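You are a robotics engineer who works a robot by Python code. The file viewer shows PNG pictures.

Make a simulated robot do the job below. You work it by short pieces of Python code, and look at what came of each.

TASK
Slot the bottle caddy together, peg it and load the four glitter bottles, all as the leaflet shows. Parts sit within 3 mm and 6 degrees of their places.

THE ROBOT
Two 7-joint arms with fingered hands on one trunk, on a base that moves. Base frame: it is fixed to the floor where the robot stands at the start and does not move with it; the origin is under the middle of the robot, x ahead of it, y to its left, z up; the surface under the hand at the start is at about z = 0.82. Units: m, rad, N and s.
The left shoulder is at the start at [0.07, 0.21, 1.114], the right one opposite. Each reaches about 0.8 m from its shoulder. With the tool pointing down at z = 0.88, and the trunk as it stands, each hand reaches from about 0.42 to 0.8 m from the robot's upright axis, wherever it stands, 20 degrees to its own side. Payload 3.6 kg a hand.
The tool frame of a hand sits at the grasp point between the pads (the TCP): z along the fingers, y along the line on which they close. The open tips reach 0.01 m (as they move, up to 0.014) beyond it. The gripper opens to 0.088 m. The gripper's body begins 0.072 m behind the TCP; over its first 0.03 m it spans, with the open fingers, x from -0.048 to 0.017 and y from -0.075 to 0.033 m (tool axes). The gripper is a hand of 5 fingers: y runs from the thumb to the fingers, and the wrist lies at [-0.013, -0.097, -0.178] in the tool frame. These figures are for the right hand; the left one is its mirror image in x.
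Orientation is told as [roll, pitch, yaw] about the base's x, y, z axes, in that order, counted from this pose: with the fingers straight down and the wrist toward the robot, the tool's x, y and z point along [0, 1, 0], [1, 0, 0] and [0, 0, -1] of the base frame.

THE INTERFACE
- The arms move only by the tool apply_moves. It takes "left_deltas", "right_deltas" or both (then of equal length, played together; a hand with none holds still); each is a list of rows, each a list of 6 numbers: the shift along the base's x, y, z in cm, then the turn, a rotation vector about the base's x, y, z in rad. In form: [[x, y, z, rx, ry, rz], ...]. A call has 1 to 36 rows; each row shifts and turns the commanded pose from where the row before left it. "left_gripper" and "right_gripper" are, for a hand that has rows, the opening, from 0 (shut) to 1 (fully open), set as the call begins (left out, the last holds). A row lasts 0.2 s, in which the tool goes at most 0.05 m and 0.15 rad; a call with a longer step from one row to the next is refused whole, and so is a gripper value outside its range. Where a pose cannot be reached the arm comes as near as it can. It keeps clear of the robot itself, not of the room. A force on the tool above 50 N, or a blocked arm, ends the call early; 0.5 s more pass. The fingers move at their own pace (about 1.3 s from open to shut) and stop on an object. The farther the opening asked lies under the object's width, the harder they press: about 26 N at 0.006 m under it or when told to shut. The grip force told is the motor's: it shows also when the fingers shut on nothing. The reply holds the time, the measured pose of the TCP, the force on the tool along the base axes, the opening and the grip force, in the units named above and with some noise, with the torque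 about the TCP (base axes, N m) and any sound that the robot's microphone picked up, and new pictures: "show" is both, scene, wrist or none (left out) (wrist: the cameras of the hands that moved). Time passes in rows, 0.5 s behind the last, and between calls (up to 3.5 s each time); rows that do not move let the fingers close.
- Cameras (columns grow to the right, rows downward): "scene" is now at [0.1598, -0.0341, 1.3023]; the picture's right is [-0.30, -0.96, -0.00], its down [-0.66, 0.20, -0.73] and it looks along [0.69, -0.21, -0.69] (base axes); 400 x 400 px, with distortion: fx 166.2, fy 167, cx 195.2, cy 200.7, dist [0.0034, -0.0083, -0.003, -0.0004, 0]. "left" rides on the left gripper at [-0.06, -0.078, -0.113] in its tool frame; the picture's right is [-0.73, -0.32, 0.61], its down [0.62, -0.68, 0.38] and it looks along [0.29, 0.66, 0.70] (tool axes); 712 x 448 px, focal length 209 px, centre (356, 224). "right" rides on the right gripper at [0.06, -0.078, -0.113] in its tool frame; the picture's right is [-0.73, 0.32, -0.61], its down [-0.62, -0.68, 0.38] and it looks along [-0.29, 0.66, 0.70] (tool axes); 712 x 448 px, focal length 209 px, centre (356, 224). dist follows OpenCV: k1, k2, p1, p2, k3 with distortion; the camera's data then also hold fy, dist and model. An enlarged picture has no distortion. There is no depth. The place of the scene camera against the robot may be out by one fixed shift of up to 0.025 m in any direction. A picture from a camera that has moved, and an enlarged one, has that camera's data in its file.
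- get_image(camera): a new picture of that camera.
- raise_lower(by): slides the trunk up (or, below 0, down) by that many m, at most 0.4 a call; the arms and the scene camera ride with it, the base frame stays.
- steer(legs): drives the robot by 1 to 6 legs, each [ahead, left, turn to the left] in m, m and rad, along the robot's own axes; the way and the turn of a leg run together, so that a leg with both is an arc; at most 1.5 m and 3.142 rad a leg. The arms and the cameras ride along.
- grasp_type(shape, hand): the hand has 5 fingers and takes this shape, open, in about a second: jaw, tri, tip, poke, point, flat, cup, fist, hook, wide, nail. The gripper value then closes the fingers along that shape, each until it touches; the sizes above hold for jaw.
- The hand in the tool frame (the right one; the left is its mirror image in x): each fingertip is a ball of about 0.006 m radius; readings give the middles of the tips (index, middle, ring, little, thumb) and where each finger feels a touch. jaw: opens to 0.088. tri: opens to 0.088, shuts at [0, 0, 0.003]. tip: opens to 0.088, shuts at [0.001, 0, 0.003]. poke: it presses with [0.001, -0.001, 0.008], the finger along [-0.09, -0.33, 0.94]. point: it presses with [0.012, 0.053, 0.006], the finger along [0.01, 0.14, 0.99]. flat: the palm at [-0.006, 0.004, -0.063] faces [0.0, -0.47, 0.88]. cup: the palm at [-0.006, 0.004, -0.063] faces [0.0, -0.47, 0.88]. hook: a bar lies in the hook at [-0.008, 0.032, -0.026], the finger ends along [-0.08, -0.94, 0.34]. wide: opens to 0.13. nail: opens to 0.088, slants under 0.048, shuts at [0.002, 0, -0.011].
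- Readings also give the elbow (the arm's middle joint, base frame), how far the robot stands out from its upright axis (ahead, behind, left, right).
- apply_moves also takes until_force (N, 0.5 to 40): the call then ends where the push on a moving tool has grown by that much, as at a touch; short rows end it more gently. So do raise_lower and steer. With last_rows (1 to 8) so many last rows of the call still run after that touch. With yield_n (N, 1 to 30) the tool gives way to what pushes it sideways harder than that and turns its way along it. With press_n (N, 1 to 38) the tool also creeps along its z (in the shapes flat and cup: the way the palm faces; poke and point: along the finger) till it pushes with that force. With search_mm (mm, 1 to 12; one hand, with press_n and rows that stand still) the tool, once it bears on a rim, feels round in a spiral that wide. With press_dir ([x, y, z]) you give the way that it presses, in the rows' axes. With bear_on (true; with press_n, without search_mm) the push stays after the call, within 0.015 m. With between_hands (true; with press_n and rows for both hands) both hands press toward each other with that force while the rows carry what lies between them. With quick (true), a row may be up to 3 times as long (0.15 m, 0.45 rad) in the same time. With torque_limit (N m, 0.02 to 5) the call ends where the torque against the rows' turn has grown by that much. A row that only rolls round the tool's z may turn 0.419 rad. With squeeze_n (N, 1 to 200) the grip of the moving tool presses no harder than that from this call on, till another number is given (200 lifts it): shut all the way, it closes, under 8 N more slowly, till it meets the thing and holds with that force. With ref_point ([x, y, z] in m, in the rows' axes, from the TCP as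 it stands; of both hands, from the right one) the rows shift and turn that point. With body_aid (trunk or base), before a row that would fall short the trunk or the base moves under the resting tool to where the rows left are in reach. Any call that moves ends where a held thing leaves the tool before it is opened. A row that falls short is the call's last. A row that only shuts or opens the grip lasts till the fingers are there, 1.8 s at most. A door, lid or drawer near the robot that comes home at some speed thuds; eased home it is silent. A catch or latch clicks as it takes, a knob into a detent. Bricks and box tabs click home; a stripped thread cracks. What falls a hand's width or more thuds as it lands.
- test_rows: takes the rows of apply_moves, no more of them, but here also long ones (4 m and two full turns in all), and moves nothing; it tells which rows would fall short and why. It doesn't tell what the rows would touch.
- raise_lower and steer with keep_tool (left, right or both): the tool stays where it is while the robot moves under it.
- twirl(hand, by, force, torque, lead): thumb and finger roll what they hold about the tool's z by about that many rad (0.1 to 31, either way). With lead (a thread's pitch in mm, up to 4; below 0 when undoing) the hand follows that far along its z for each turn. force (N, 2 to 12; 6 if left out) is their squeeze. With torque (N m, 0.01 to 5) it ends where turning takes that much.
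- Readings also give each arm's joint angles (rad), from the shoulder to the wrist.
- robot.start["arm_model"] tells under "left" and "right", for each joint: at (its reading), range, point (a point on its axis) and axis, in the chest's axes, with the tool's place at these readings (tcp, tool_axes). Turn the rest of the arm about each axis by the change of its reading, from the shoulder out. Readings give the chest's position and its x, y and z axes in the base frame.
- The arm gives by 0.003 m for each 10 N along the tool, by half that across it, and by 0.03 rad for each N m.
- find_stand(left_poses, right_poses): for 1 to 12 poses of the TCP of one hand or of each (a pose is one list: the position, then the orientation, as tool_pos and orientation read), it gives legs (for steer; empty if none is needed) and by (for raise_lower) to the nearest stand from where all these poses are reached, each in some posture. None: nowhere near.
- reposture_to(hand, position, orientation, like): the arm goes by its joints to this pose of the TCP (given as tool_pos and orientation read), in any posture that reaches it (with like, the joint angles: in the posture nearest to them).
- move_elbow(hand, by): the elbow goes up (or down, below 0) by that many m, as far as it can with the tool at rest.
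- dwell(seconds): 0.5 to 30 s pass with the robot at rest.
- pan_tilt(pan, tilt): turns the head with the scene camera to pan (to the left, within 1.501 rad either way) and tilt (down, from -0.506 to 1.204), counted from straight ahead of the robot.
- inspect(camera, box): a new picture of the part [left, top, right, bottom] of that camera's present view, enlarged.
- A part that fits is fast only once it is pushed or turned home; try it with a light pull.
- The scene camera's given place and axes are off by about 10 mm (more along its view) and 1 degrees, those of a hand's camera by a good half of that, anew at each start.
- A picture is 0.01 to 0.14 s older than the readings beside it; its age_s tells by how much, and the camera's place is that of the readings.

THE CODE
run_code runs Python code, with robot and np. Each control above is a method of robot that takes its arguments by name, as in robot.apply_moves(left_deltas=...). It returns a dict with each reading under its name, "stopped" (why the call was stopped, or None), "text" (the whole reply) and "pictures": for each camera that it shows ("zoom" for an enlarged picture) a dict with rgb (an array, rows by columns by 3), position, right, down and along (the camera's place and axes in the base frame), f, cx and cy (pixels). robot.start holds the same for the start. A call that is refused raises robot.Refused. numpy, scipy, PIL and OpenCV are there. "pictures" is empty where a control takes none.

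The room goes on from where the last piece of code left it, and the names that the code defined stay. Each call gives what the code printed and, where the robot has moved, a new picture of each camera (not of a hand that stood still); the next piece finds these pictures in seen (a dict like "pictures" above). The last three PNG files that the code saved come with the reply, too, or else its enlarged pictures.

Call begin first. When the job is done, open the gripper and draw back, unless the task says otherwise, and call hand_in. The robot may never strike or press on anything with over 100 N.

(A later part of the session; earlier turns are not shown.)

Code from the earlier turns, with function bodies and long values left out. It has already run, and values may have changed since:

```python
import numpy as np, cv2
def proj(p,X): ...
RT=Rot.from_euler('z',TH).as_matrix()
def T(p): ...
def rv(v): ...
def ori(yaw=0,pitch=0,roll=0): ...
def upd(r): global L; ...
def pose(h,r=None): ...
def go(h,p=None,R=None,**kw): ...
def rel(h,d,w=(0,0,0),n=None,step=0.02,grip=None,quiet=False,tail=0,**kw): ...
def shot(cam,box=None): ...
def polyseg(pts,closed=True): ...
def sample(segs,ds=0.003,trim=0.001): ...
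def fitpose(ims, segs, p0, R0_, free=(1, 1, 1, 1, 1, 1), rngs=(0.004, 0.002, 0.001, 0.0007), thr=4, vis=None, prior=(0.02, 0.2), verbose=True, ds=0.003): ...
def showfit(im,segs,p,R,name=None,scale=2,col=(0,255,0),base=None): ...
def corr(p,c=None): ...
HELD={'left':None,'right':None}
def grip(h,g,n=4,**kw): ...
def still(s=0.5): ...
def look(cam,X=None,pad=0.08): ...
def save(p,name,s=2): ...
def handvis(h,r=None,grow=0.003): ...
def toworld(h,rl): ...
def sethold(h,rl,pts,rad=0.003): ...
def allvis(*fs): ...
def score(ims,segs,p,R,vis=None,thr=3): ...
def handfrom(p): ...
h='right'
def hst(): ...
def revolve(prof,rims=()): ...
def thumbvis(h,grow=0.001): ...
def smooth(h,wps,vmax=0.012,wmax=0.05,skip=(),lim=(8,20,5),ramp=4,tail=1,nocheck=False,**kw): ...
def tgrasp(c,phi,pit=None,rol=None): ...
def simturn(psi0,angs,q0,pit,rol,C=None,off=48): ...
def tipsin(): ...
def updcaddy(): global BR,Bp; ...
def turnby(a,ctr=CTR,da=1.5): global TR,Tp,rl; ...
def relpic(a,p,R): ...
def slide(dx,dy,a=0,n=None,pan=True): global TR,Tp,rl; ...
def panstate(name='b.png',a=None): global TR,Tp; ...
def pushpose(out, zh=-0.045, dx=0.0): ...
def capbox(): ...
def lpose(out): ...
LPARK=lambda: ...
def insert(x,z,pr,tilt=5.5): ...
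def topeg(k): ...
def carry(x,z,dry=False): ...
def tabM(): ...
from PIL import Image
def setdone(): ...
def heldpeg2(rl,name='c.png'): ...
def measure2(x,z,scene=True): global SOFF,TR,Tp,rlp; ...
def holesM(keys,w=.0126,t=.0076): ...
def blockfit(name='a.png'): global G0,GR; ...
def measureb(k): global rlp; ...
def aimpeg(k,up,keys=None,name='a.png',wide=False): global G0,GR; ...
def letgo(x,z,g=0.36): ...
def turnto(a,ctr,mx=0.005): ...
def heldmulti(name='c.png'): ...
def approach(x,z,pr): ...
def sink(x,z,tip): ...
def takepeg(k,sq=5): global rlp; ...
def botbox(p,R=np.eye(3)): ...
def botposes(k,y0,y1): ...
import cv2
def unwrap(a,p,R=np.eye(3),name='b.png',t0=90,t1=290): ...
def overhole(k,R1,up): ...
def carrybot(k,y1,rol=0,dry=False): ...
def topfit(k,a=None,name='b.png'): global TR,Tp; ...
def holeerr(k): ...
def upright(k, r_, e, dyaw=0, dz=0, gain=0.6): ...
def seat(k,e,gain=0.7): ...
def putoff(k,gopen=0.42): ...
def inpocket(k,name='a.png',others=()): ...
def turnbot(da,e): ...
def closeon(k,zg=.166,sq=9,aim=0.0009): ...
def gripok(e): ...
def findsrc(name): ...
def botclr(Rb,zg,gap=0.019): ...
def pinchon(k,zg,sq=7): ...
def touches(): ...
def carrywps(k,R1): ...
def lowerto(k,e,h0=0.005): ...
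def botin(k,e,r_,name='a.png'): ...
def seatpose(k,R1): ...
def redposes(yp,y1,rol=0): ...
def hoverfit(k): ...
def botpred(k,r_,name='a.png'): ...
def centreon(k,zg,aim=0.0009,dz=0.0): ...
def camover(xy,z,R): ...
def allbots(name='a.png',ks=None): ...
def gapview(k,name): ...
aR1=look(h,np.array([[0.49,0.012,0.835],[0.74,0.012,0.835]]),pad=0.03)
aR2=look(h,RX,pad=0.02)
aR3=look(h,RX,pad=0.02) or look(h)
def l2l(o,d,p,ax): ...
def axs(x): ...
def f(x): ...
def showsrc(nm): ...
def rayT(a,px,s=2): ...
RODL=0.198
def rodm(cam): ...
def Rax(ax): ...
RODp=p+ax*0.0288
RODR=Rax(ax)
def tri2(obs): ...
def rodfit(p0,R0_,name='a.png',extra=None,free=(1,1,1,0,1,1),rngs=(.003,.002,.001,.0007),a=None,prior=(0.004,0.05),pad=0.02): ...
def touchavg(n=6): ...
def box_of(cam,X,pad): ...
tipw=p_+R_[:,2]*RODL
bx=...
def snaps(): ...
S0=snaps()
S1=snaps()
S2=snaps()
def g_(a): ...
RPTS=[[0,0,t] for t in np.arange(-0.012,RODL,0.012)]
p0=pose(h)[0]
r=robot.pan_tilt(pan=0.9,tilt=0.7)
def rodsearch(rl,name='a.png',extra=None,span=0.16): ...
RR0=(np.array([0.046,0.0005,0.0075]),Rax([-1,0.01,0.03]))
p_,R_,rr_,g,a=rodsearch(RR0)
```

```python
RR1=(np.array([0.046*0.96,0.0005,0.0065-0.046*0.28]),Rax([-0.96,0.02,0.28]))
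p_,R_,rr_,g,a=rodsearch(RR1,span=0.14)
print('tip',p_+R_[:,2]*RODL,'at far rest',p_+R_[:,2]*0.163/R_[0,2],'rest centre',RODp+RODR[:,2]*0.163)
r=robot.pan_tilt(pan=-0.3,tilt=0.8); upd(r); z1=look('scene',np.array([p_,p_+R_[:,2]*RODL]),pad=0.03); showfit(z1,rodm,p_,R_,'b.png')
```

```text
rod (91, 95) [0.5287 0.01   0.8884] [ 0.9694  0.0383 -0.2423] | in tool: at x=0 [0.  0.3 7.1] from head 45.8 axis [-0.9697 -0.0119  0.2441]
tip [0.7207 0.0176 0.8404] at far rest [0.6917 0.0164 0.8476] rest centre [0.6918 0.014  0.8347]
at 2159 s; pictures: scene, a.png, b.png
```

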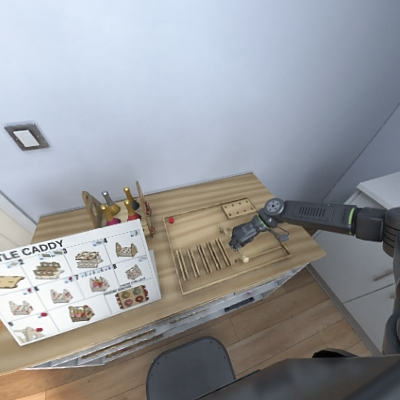

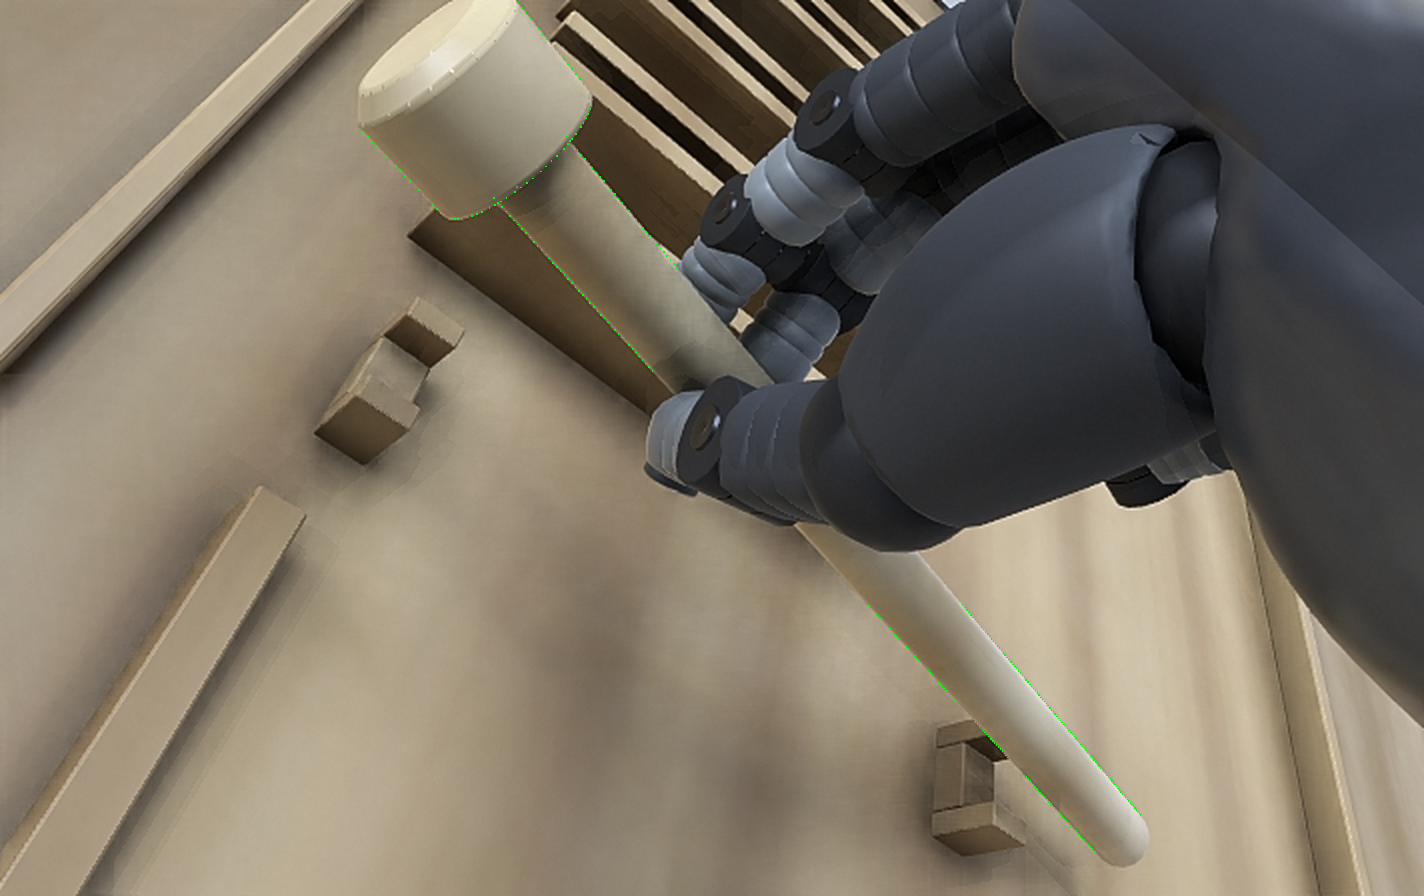

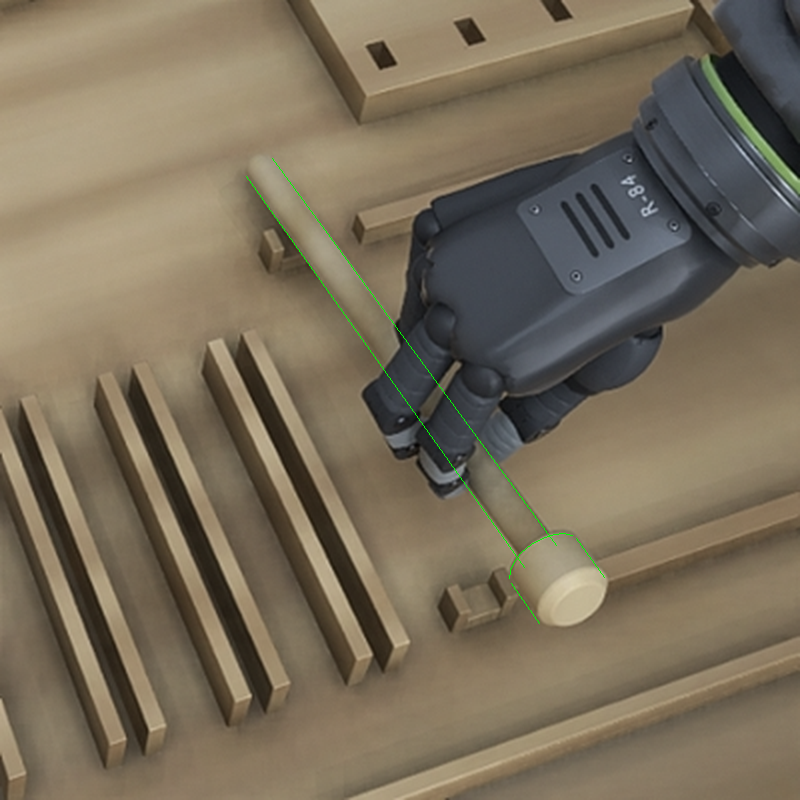

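```python
r=rel(h,[0,-0.0006,-0.018],n=6,tail=2,quiet=True,until_force=1.5); hst(); print(touches())
p_,R_,rr_,g,a=rodsearch((rr_[0]+[0,0,0.002],rv([0,-0.05,0])@rr_[1]),'b.png',span=0.06); print('at far rest',p_+R_[:,2]*0.163/R_[0,2],'near',p_+R_[:,2]*0.015)
```

```text
hand [0.5741 0.0106 0.8668] [90.7 -8.8  0. ] F [-0.02  0.05 -0.4 ] 
[[0.0074, 0.0056, 0.0016], [-0.0073, 0.0053, 0.0022], None, None, [-0.0009, -0.0058, 0.0033]]
  rod (86, 97) [0.5291 0.0109 0.8674] [ 0.981   0.0323 -0.1913] | in tool: at x=0 [0.  1.1 7.8] from head 45.4 axis [-0.9814 -0.0096  0.1917]
at far rest [0.6921 0.0163 0.8356] near [0.5438 0.0114 0.8645]
at 2161 s; pictures: scene, right, b.png
```

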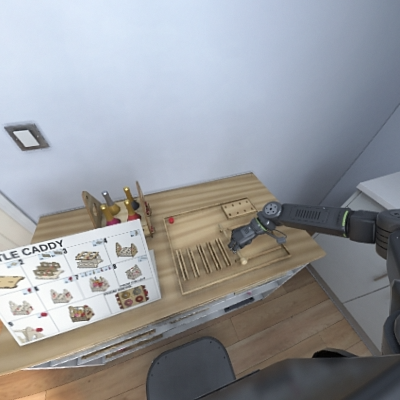

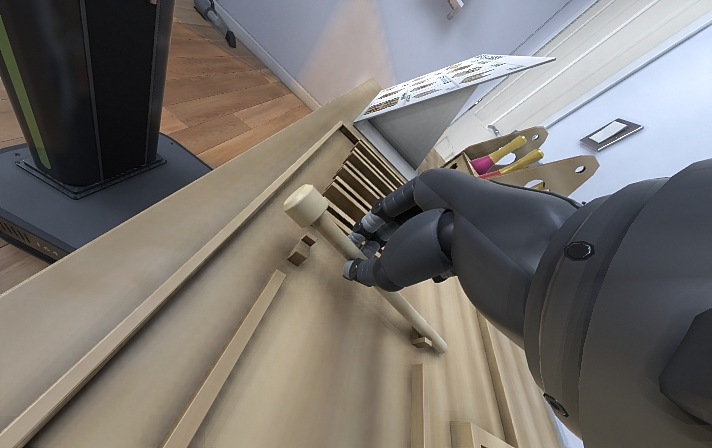

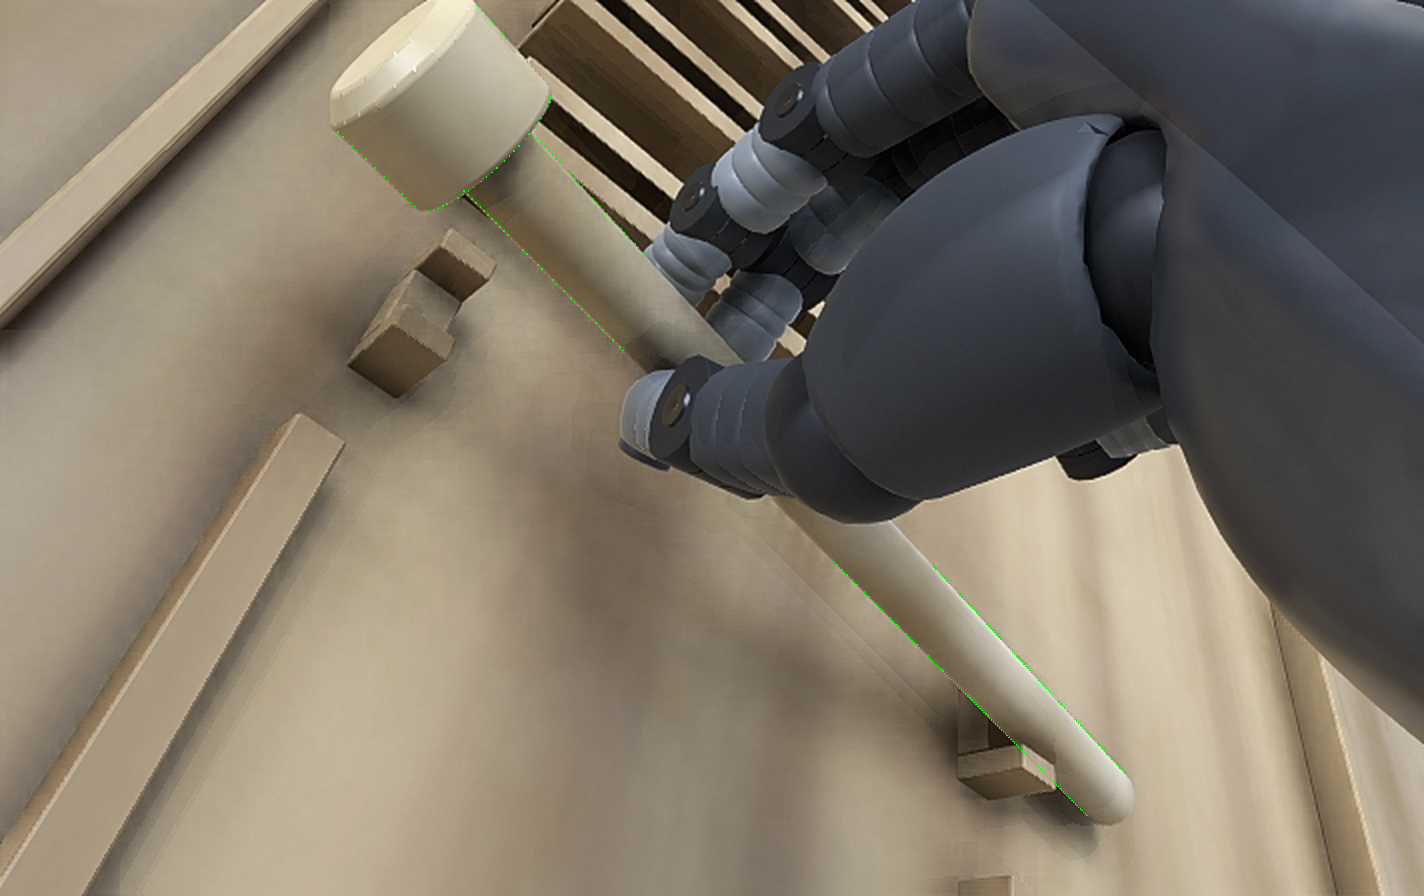

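```python
r=rel(h,[0,0.001,0.8435-pose(h)[0][2]],n=10,tail=2,quiet=True,until_force=1.5); print(r['stopped']); hst(); print(touches())
p_,R_,rr_,g,a=rodfit(np.array([0.528,0.0122,0.8358]),RODR,'b.png',pad=0.03)
assert abs(R_[2,2])<0.03 and p_[2]<0.839
grip(h,0.2,n=4,quiet=True); HELD[h]=None; p_,R_,rr_,g,a=rodfit(p_,R_,pad=0.03)
```

```text
None
  hand [0.5734 0.0124 0.8441] [90.7 -8.8  0. ] F [-0.16 -0.21  0.07] 
[[0.0072, 0.0051, 0.0042], [-0.0068, 0.0048, 0.0042], None, None, [0.0002, -0.0059, 0.0032]]
  rod (83, 98) [0.5277 0.0112 0.8352] [0.9997 0.0235 0.0001] | in tool: at x=0 [0.  0.5 7.3] from head 46.1 axis [-1.      0.0094  0.0015]
  rod (90, 106) [0.5278 0.0121 0.8345] [ 0.9997  0.0249 -0.0018] | in tool: at x=0 [0.  1.4 8.3] from head 46.1 axis [-0.9999  0.0107  0.0028]
at 2165 s; pictures: scene, right, b.png, a.png
```

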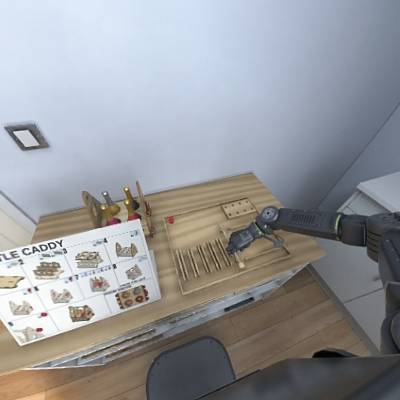

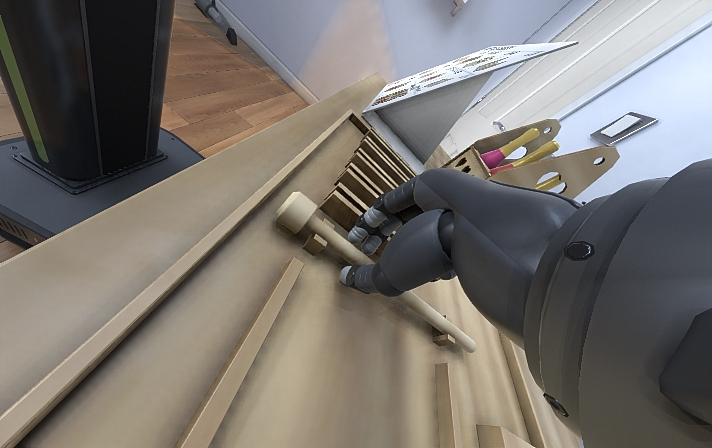

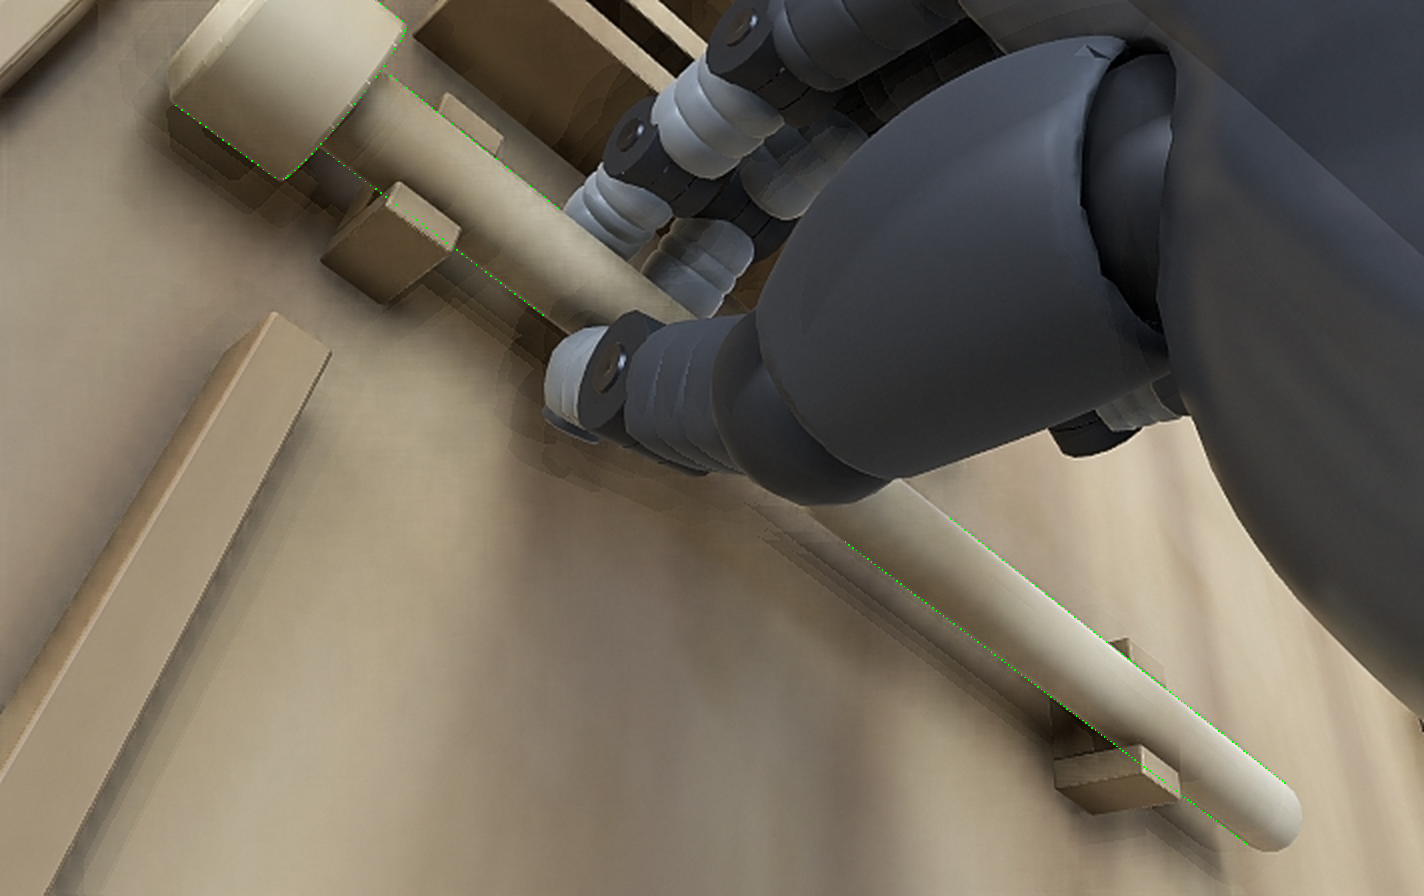

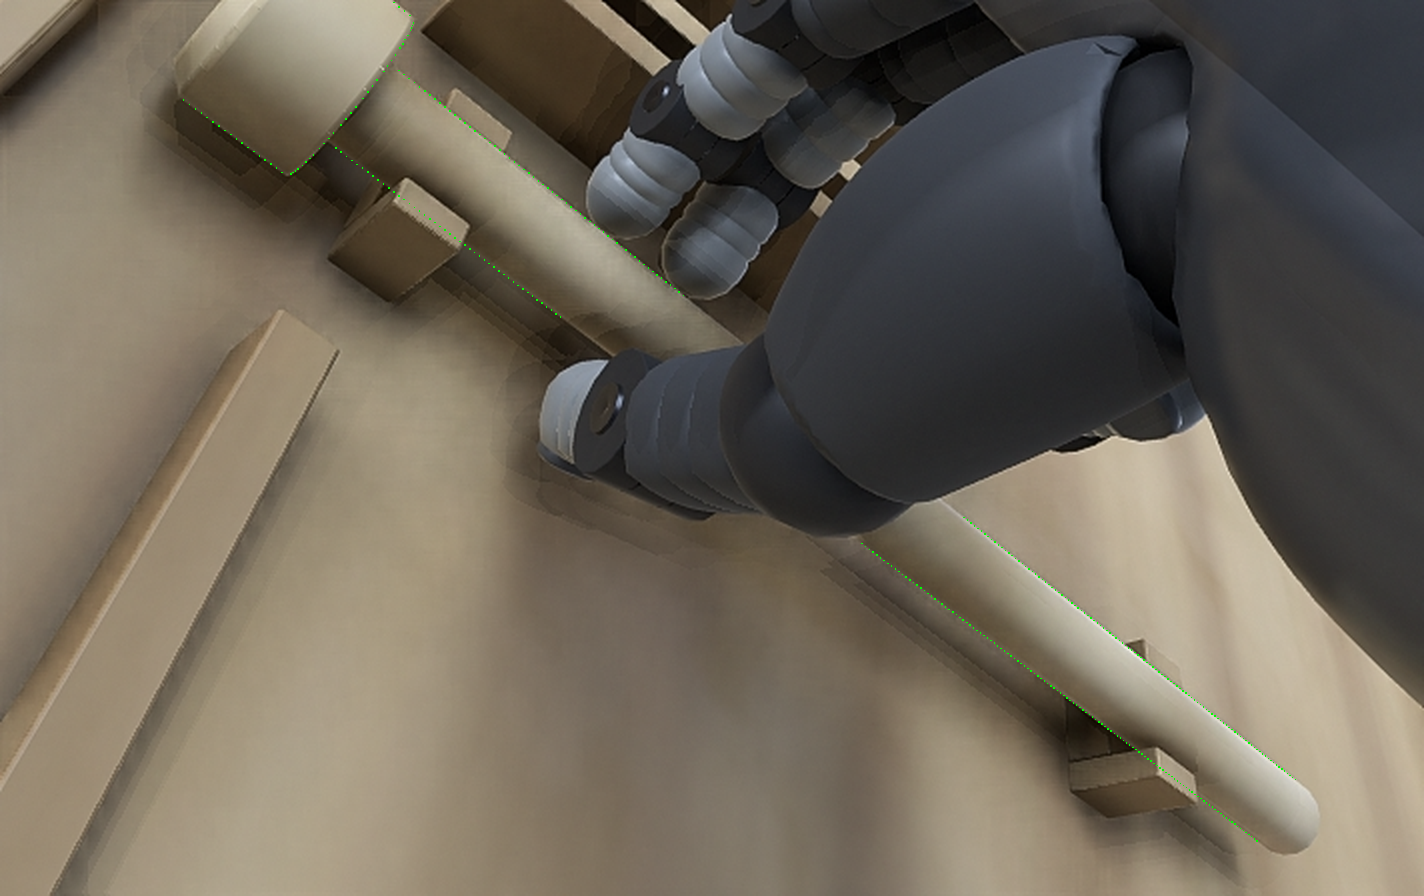

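```python
rel(h,[0,0,0.06],step=0.012,quiet=True,until_force=2.5); hst()
upd(robot.grasp_type(shape='tip',hand=h)); grip(h,0.195,n=7,quiet=True); print(L[h+'_finger_gap'],np.round(np.array(L['right_fingertips'])*1000,1)[[0,1,4]])
RODp=np.array([0.5281,0.0122,0.8355]); RODR=Rax([1,0.021,0])
go(h,np.array([0.5985,0.0120,0.860]),ori(91.1,-9,0),step=0.012,quiet=True); rel(h,[0,0,0],n=2,quiet=True); hst()
p_,R_,rr_,g,a=rodfit(RODp,RODR,'b.png',pad=0.03)
r=rel(h,[0,0,0.8445-pose(h)[0][2]],n=8,tail=3,quiet=True,until_force=1.5); print(r['stopped']); hst(); print(touches()); p_,R_,rr_,g,a=rodfit(p_,R_,pad=0.03)
```

```text
hand [0.5723 0.0109 0.9039] [90.7 -8.8  0. ] F [0.33 0.48 0.8 ] 
0.0184 [[  0.9  14.    2.7]
 [ -7.3  -2.6 -39. ]
 [  0.5 -14.5   2.4]]
  hand [0.6    0.0127 0.8587] [91.3 -8.8  0.1] F [ 0.05  0.04 -0.32] 
  rod (89, 109) [0.5275 0.0118 0.8359] [ 0.9998  0.0217 -0.0006] | in tool: at x=0 [ 0.  -2.1 22.9] from head 72.4 axis [-1.     -0.0001 -0.0039]
None
  hand [0.6001 0.0113 0.8441] [91.3 -8.8  0.1] F [-0.01 -0.04 -0.24] 
[None, None, None, None, None]
  rod (82, 104) [0.5276 0.0109 0.8351] [ 0.9997  0.0242 -0.0015] | in tool: at x=0 [0.  1.4 9.7] from head 72.5 axis [-1.      0.0029 -0.0007]
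at 2176 s; pictures: scene, right, b.png, a.png
```

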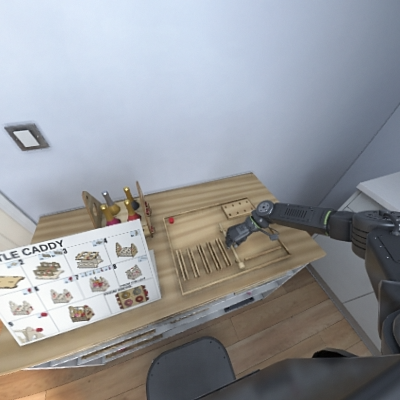

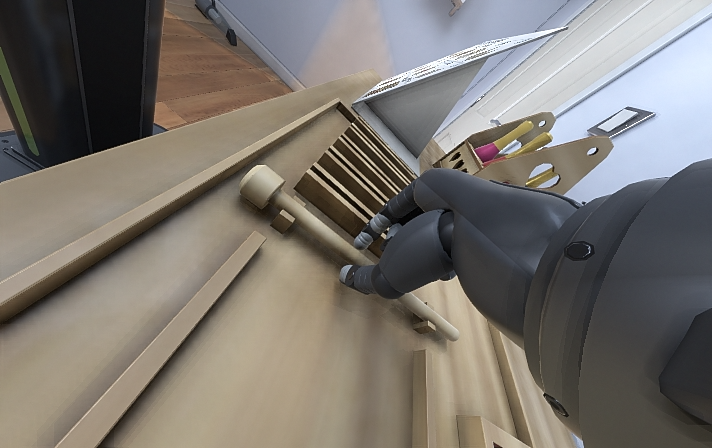

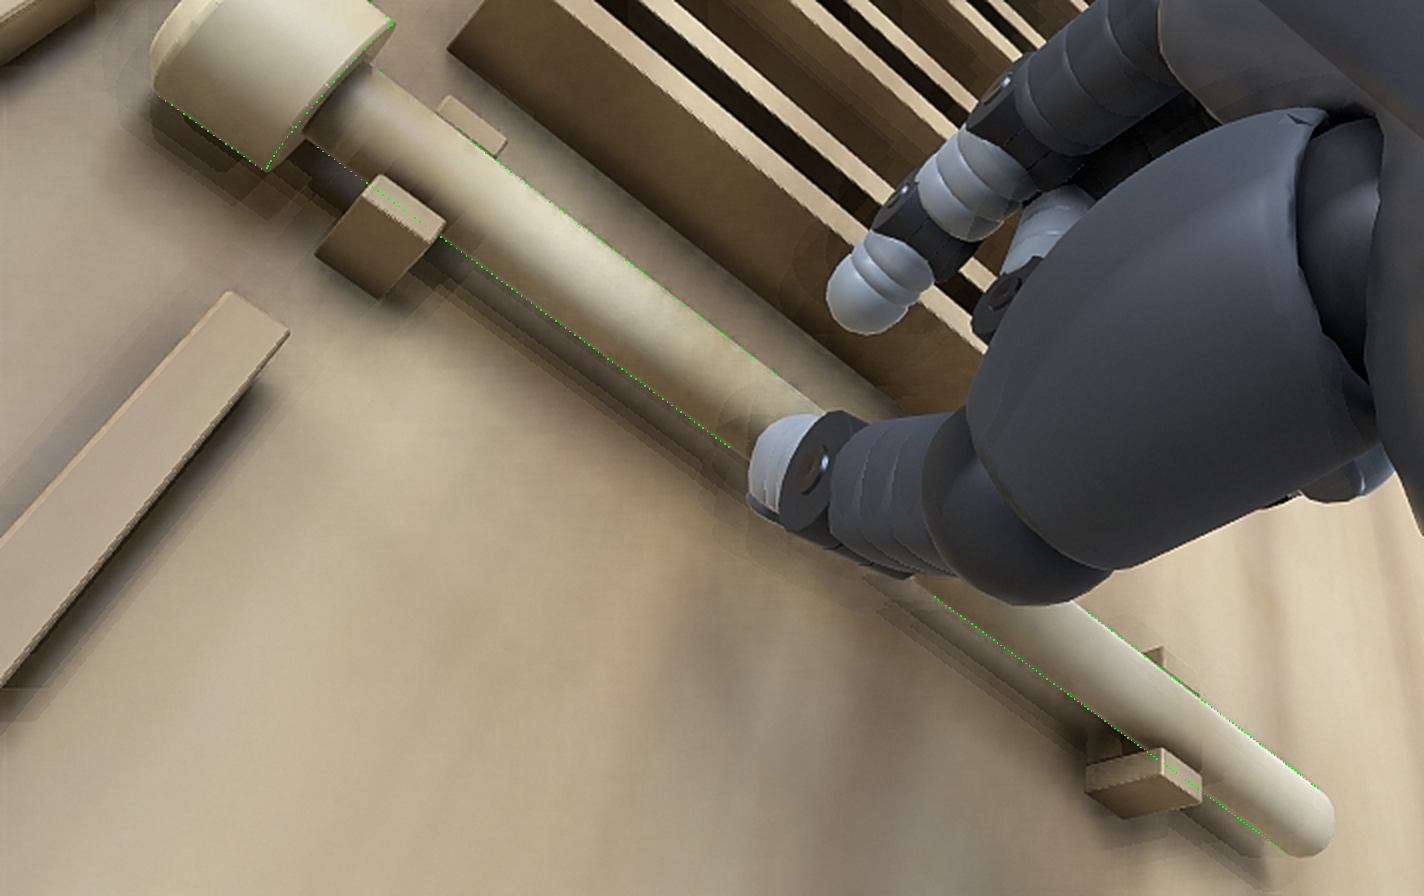

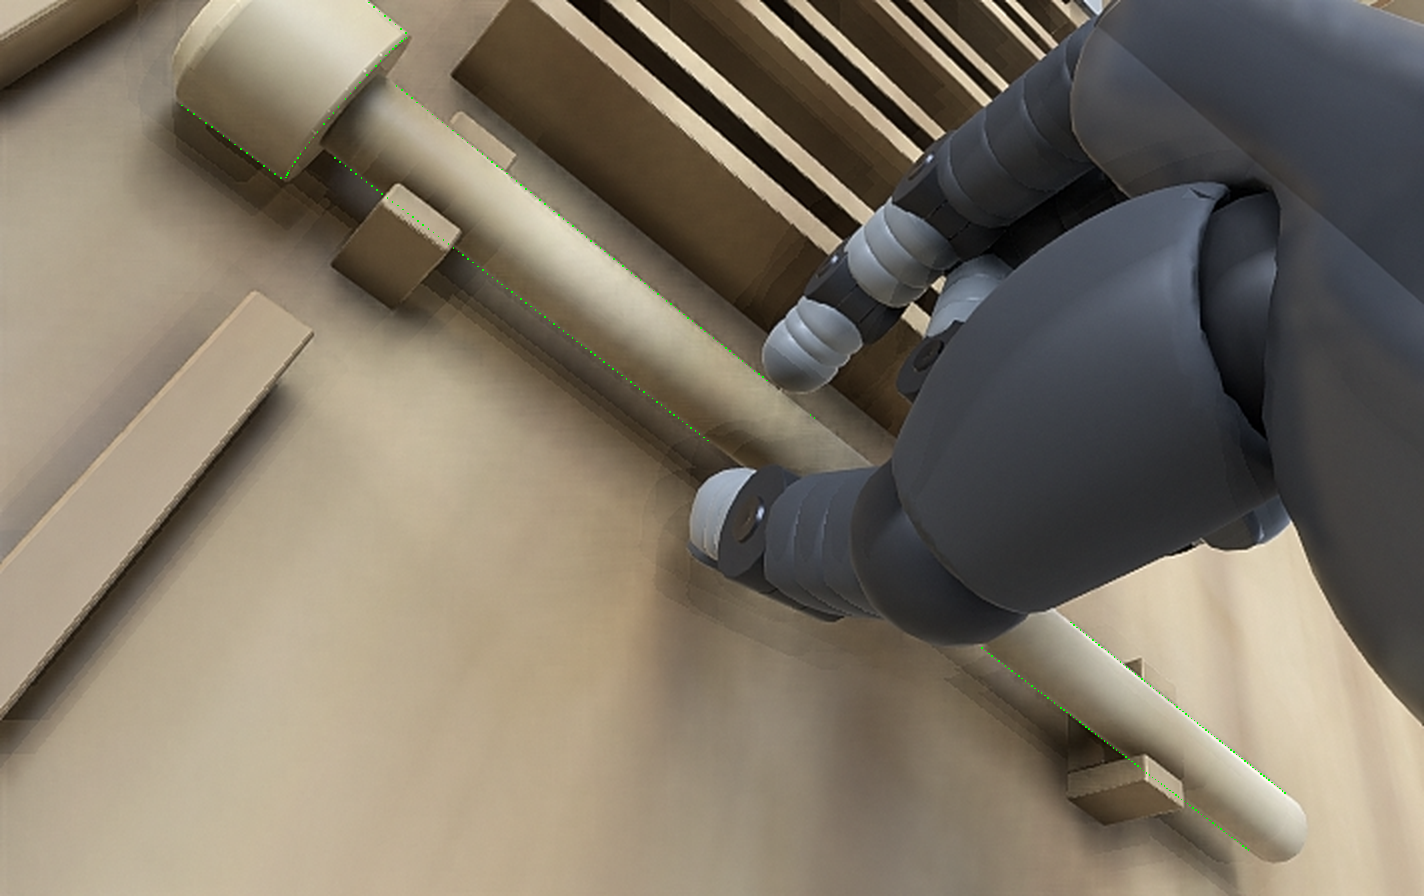

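```python
def trimrod(gy=0.0013,gz=0.0071,fh=0.0712,n=5):
    global p_,R_,rr_,g,a
    for i in range(n):
        ax=rr_[1][:,2]; d=np.array([-rr_[0][0]/ax[0]-fh,g[1]-gy,g[2]-gz]); 
        if abs(d[0])<0.0008 and abs(d[1])<0.001 and abs(d[2])<0.0007: return
        rel(h,pose(h)[1]@(d*0.7),n=2,tail=3,quiet=True,until_force=1.5); p_,R_,rr_,g,a=rodfit(p_,R_,pad=0.03)
trimrod(); hst(); print(touches())
grip(h,0.0,n=9,squeeze_n=3,quiet=True); touchavg(5); p_,R_,rr_,g,a=rodfit(p_,R_,pad=0.03)
```

```text
rod (84, 104) [0.5267 0.0117 0.8347] [0.9997 0.0239 0.0003] | in tool: at x=0 [0.  0.7 7.4] from head 71.8 axis [-1.      0.0009 -0.0031]
  hand [0.5992 0.013  0.8425] [91.3 -8.8  0.1] F [-0.03  0.02 -0.13] 
[None, None, None, None, None]
  finger 0 touch [1.  5.1 2.9] tip [1.4 9.2 3.8]
  finger 1 touch [nan nan nan] tip [ -6.6  -2.2 -44.6]
  finger 4 touch [-0.1 -6.8  3. ] tip [ -0.1 -11.4   2.8]
  F [ 0.14 -0.07  0.63] gap 0.0092 gf 3.3
  rod (75, 101) [0.5263 0.0122 0.8344] [0.9998 0.018  0.001 ] | in tool: at x=0 [0.  0.7 7.6] from head 72.2 axis [-1.     -0.005  -0.0046]
at 2182 s; pictures: scene, right, a.png
```

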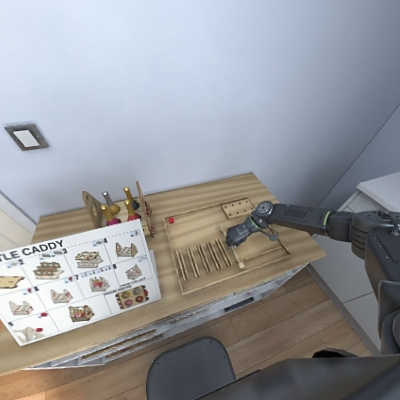

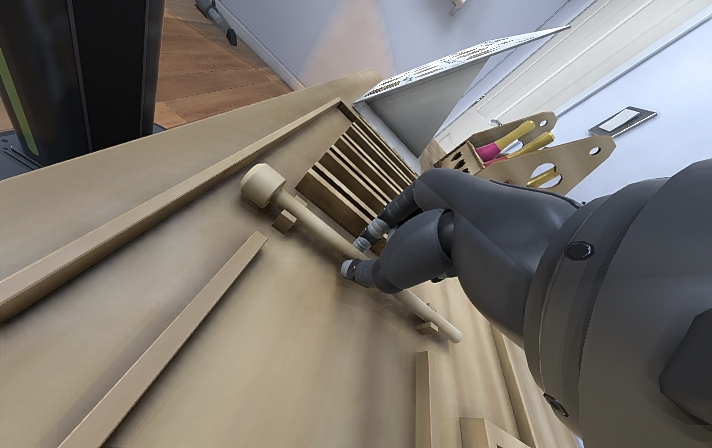

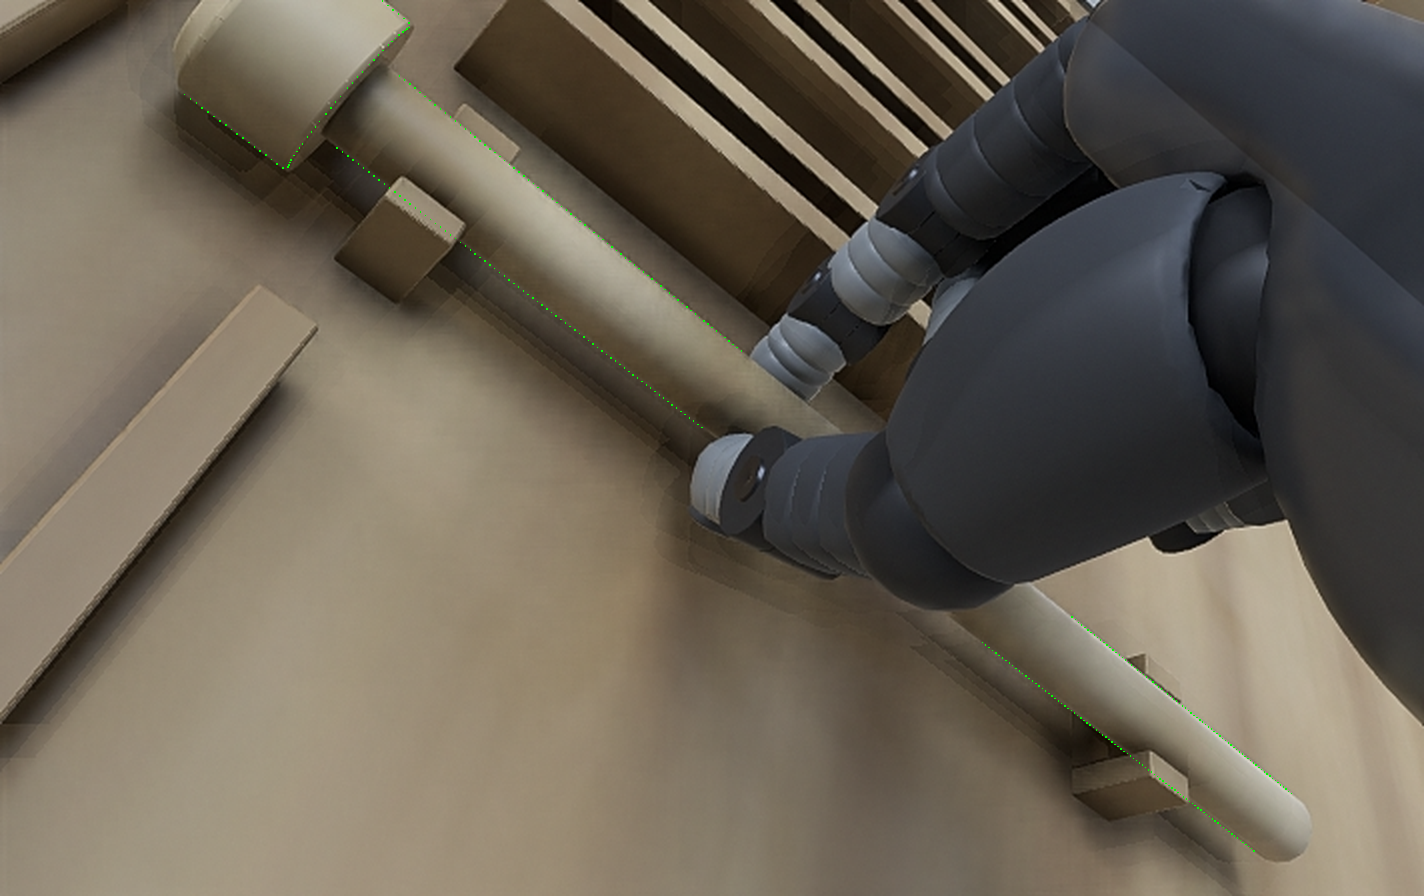

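```python
grip(h,0.0,n=3,squeeze_n=5,quiet=True)
smooth(h,(pose(h)[0]+[0,0,0.009],None),nocheck=True,vmax=0.003); hst(); touchavg(2); p_,R_,rr_,g,a=rodfit(*toworld(h,rr_),None,pad=0.03)
for i in range(3):
    p0=pose(h)[0]; smooth(h,[(p0+[0.006,0,0.005],None),(p0+[-0.004,0.001,0.002],None),(p0,None)],nocheck=True,ramp=3); still(3); p_,R_,rr_,g,a=rodfit(*toworld(h,rr_),pad=0.03)
touchavg(3)
```

```text
hand [0.5993 0.0125 0.8525] [91.3 -8.7  0.1] F [ 0.3   0.79 -0.9 ] 
  finger 0 touch [0.5 4.8 2.9] tip [-0.1  8.9  4.1]
  finger 1 touch [nan nan nan] tip [ -7.   -2.4 -47.8]
  finger 4 touch [ 1.  -7.   2.9] tip [  0.9 -10.9   2.4]
  F [-0.33  0.09 -0.47] gap 0.0058 gf 4.8
  rod (97, 99) [0.5281 0.0127 0.8435] [0.9999 0.0133 0.0038] | in tool: at x=0 [0.  0.6 7.9] from head 72.0 axis [-0.9999 -0.0088 -0.0079]
  rod (91, 98) [0.5266 0.0101 0.8443] [ 0.9988  0.0473 -0.0087] | in tool: at x=0 [0.  0.3 8.2] from head 72.3 axis [-0.9996  0.0252  0.0088]
  rod (43, 97) [0.5269 0.0244 0.8304] [ 0.995  -0.0151  0.0989] | in tool: at x=0 [ 0.   9.3 16.3] from head 72.0 axis [-0.9941 -0.0199 -0.107 ]
  rod (68, 91) [0.5268 0.0115 0.8451] [ 0.9965  0.0779 -0.0287] | in tool: at x=0 [ 0.   3.  10.2] from head 72.1 axis [-0.9981  0.0517  0.0329]
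  finger 0 touch [0.9 5.6 2.8] tip [0.6 9.4 2.3]
  finger 1 touch [nan nan nan] tip [ -7.2  -1.5 -48.1]
  finger 4 touch [ 0.7 -5.8  2.7] tip [ -0.4 -10.9   2.6]
  F [-0.    0.01 -0.22] gap 0.0074 gf 5.4
at 2209 s; pictures: scene, right, a.png
```

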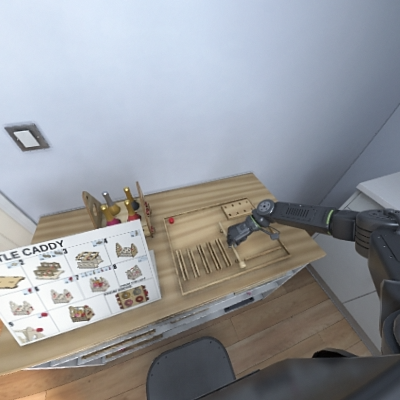

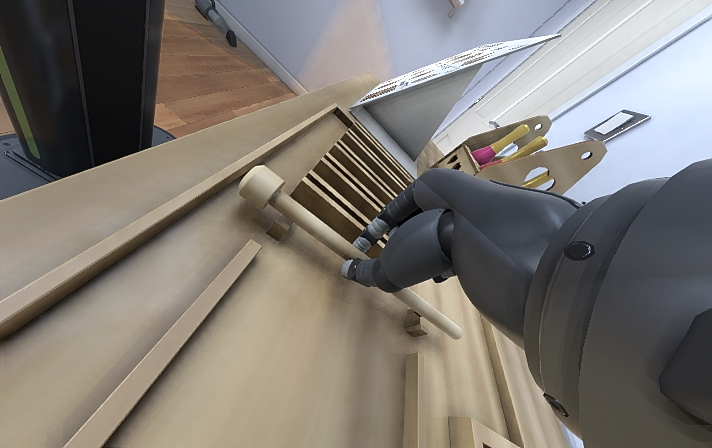

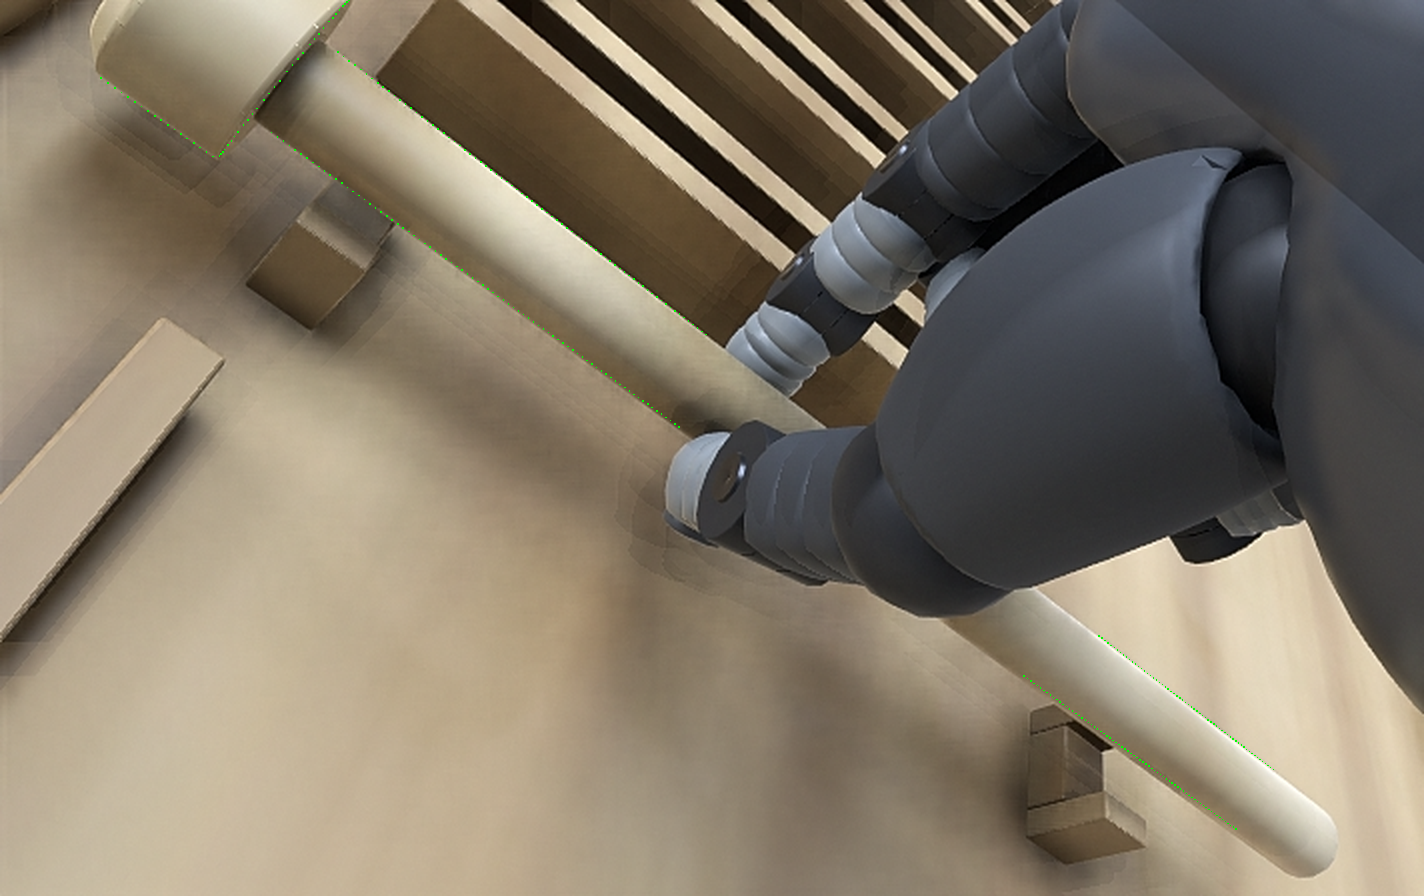

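```python
def mkrod(r=0.0059,Lc=0.196,rh=0.0119):
    def f(cam):
        out=revolve([(r,0.002),(r,Lc-0.001)])(cam)+revolve([(rh,-0.014),(rh,-0.001)])(cam); pc=np.arctan2(cam[1],cam[0])
        t=np.linspace(-1.2,1.2,9)+pc
        out+=polyseg([[rh*np.cos(a),rh*np.sin(a),0] for a in t],False)
        if cam[2]<Lc-0.03: out+=polyseg([[r*np.cos(a),r*np.sin(a),Lc] for a in t],False)
        return out
    return f
# calibrate the tip ring from the three views of the resting rod
for im_,nm in((aR1,None),(aR2,'a.png'),(aR3,'b.png')):
    p,R=fitpose([im_],mkrod(),np.array([0.5288,0.0115,0.8342]),Rax([1,0.016,0]),free=(1,1,0,0,0,1),vis=lambda pc,X:X[:,0]<0.715,thr=3,ds=0.002,rngs=(.002,.001),prior=(0.003,0.02),verbose=False)
    pc=corr(im_); out=[]
    for Lc in np.arange(0.192,0.2015,0.0005):
        m=[s_ for s_ in mkrod(Lc=Lc)(R.T@(T(pc['position'])-p)) if s_[0][2]>0.19 and s_[1][2]>0.19]; Xl,Dl=sample(m,0.0005); X=p+Xl@R.T
        q0=proj(pc,(X-R[:,2]*0.0005)@RT.T).astype(np.float32); q1=proj(pc,(X+R[:,2]*0.0005)@RT.T).astype(np.float32); f_=lambda q:cv2.remap(im_['rgb'].astype(np.float32),q[None,:,0],q[None,:,1],cv2.INTER_LINEAR)[0]
        out.append(np.linalg.norm((f_(q0)-f_(q1)).mean(0)))
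    print(p.round(4),R[:,2].round(4),np.round(out), 0.192+0.0005*np.argmax(out))
    if nm: showfit(look and im_,mkrod(Lc=0.192+0.0005*np.argmax(out)),p,R,nm)
```

```text
[0.5276 0.0108 0.8342] [0.9999 0.016  0.    ] [ 1.  1.  2.  2.  1.  1.  2.  6.  5.  2. 12. 24. 21.  9.  2.  2.  1.  1.  1.  1.] 0.1975
[0.5289 0.0117 0.8342] [0.9998 0.0178 0.    ] [ 1.  2.  3.  3.  3.  2.  1.  3.  6. 10. 18. 18.  5.  5.  5.  5.  4.  4.  5.  5.] 0.197
[0.5288 0.0117 0.8342] [0.9999 0.016  0.    ] [ 1.  0.  1.  1.  1.  0.  0.  1.  3.  5. 14. 21. 13.  2.  5.  4.  4.  5.  4.  5.] 0.1975
at 2209 s; pictures: a.png, b.png
```

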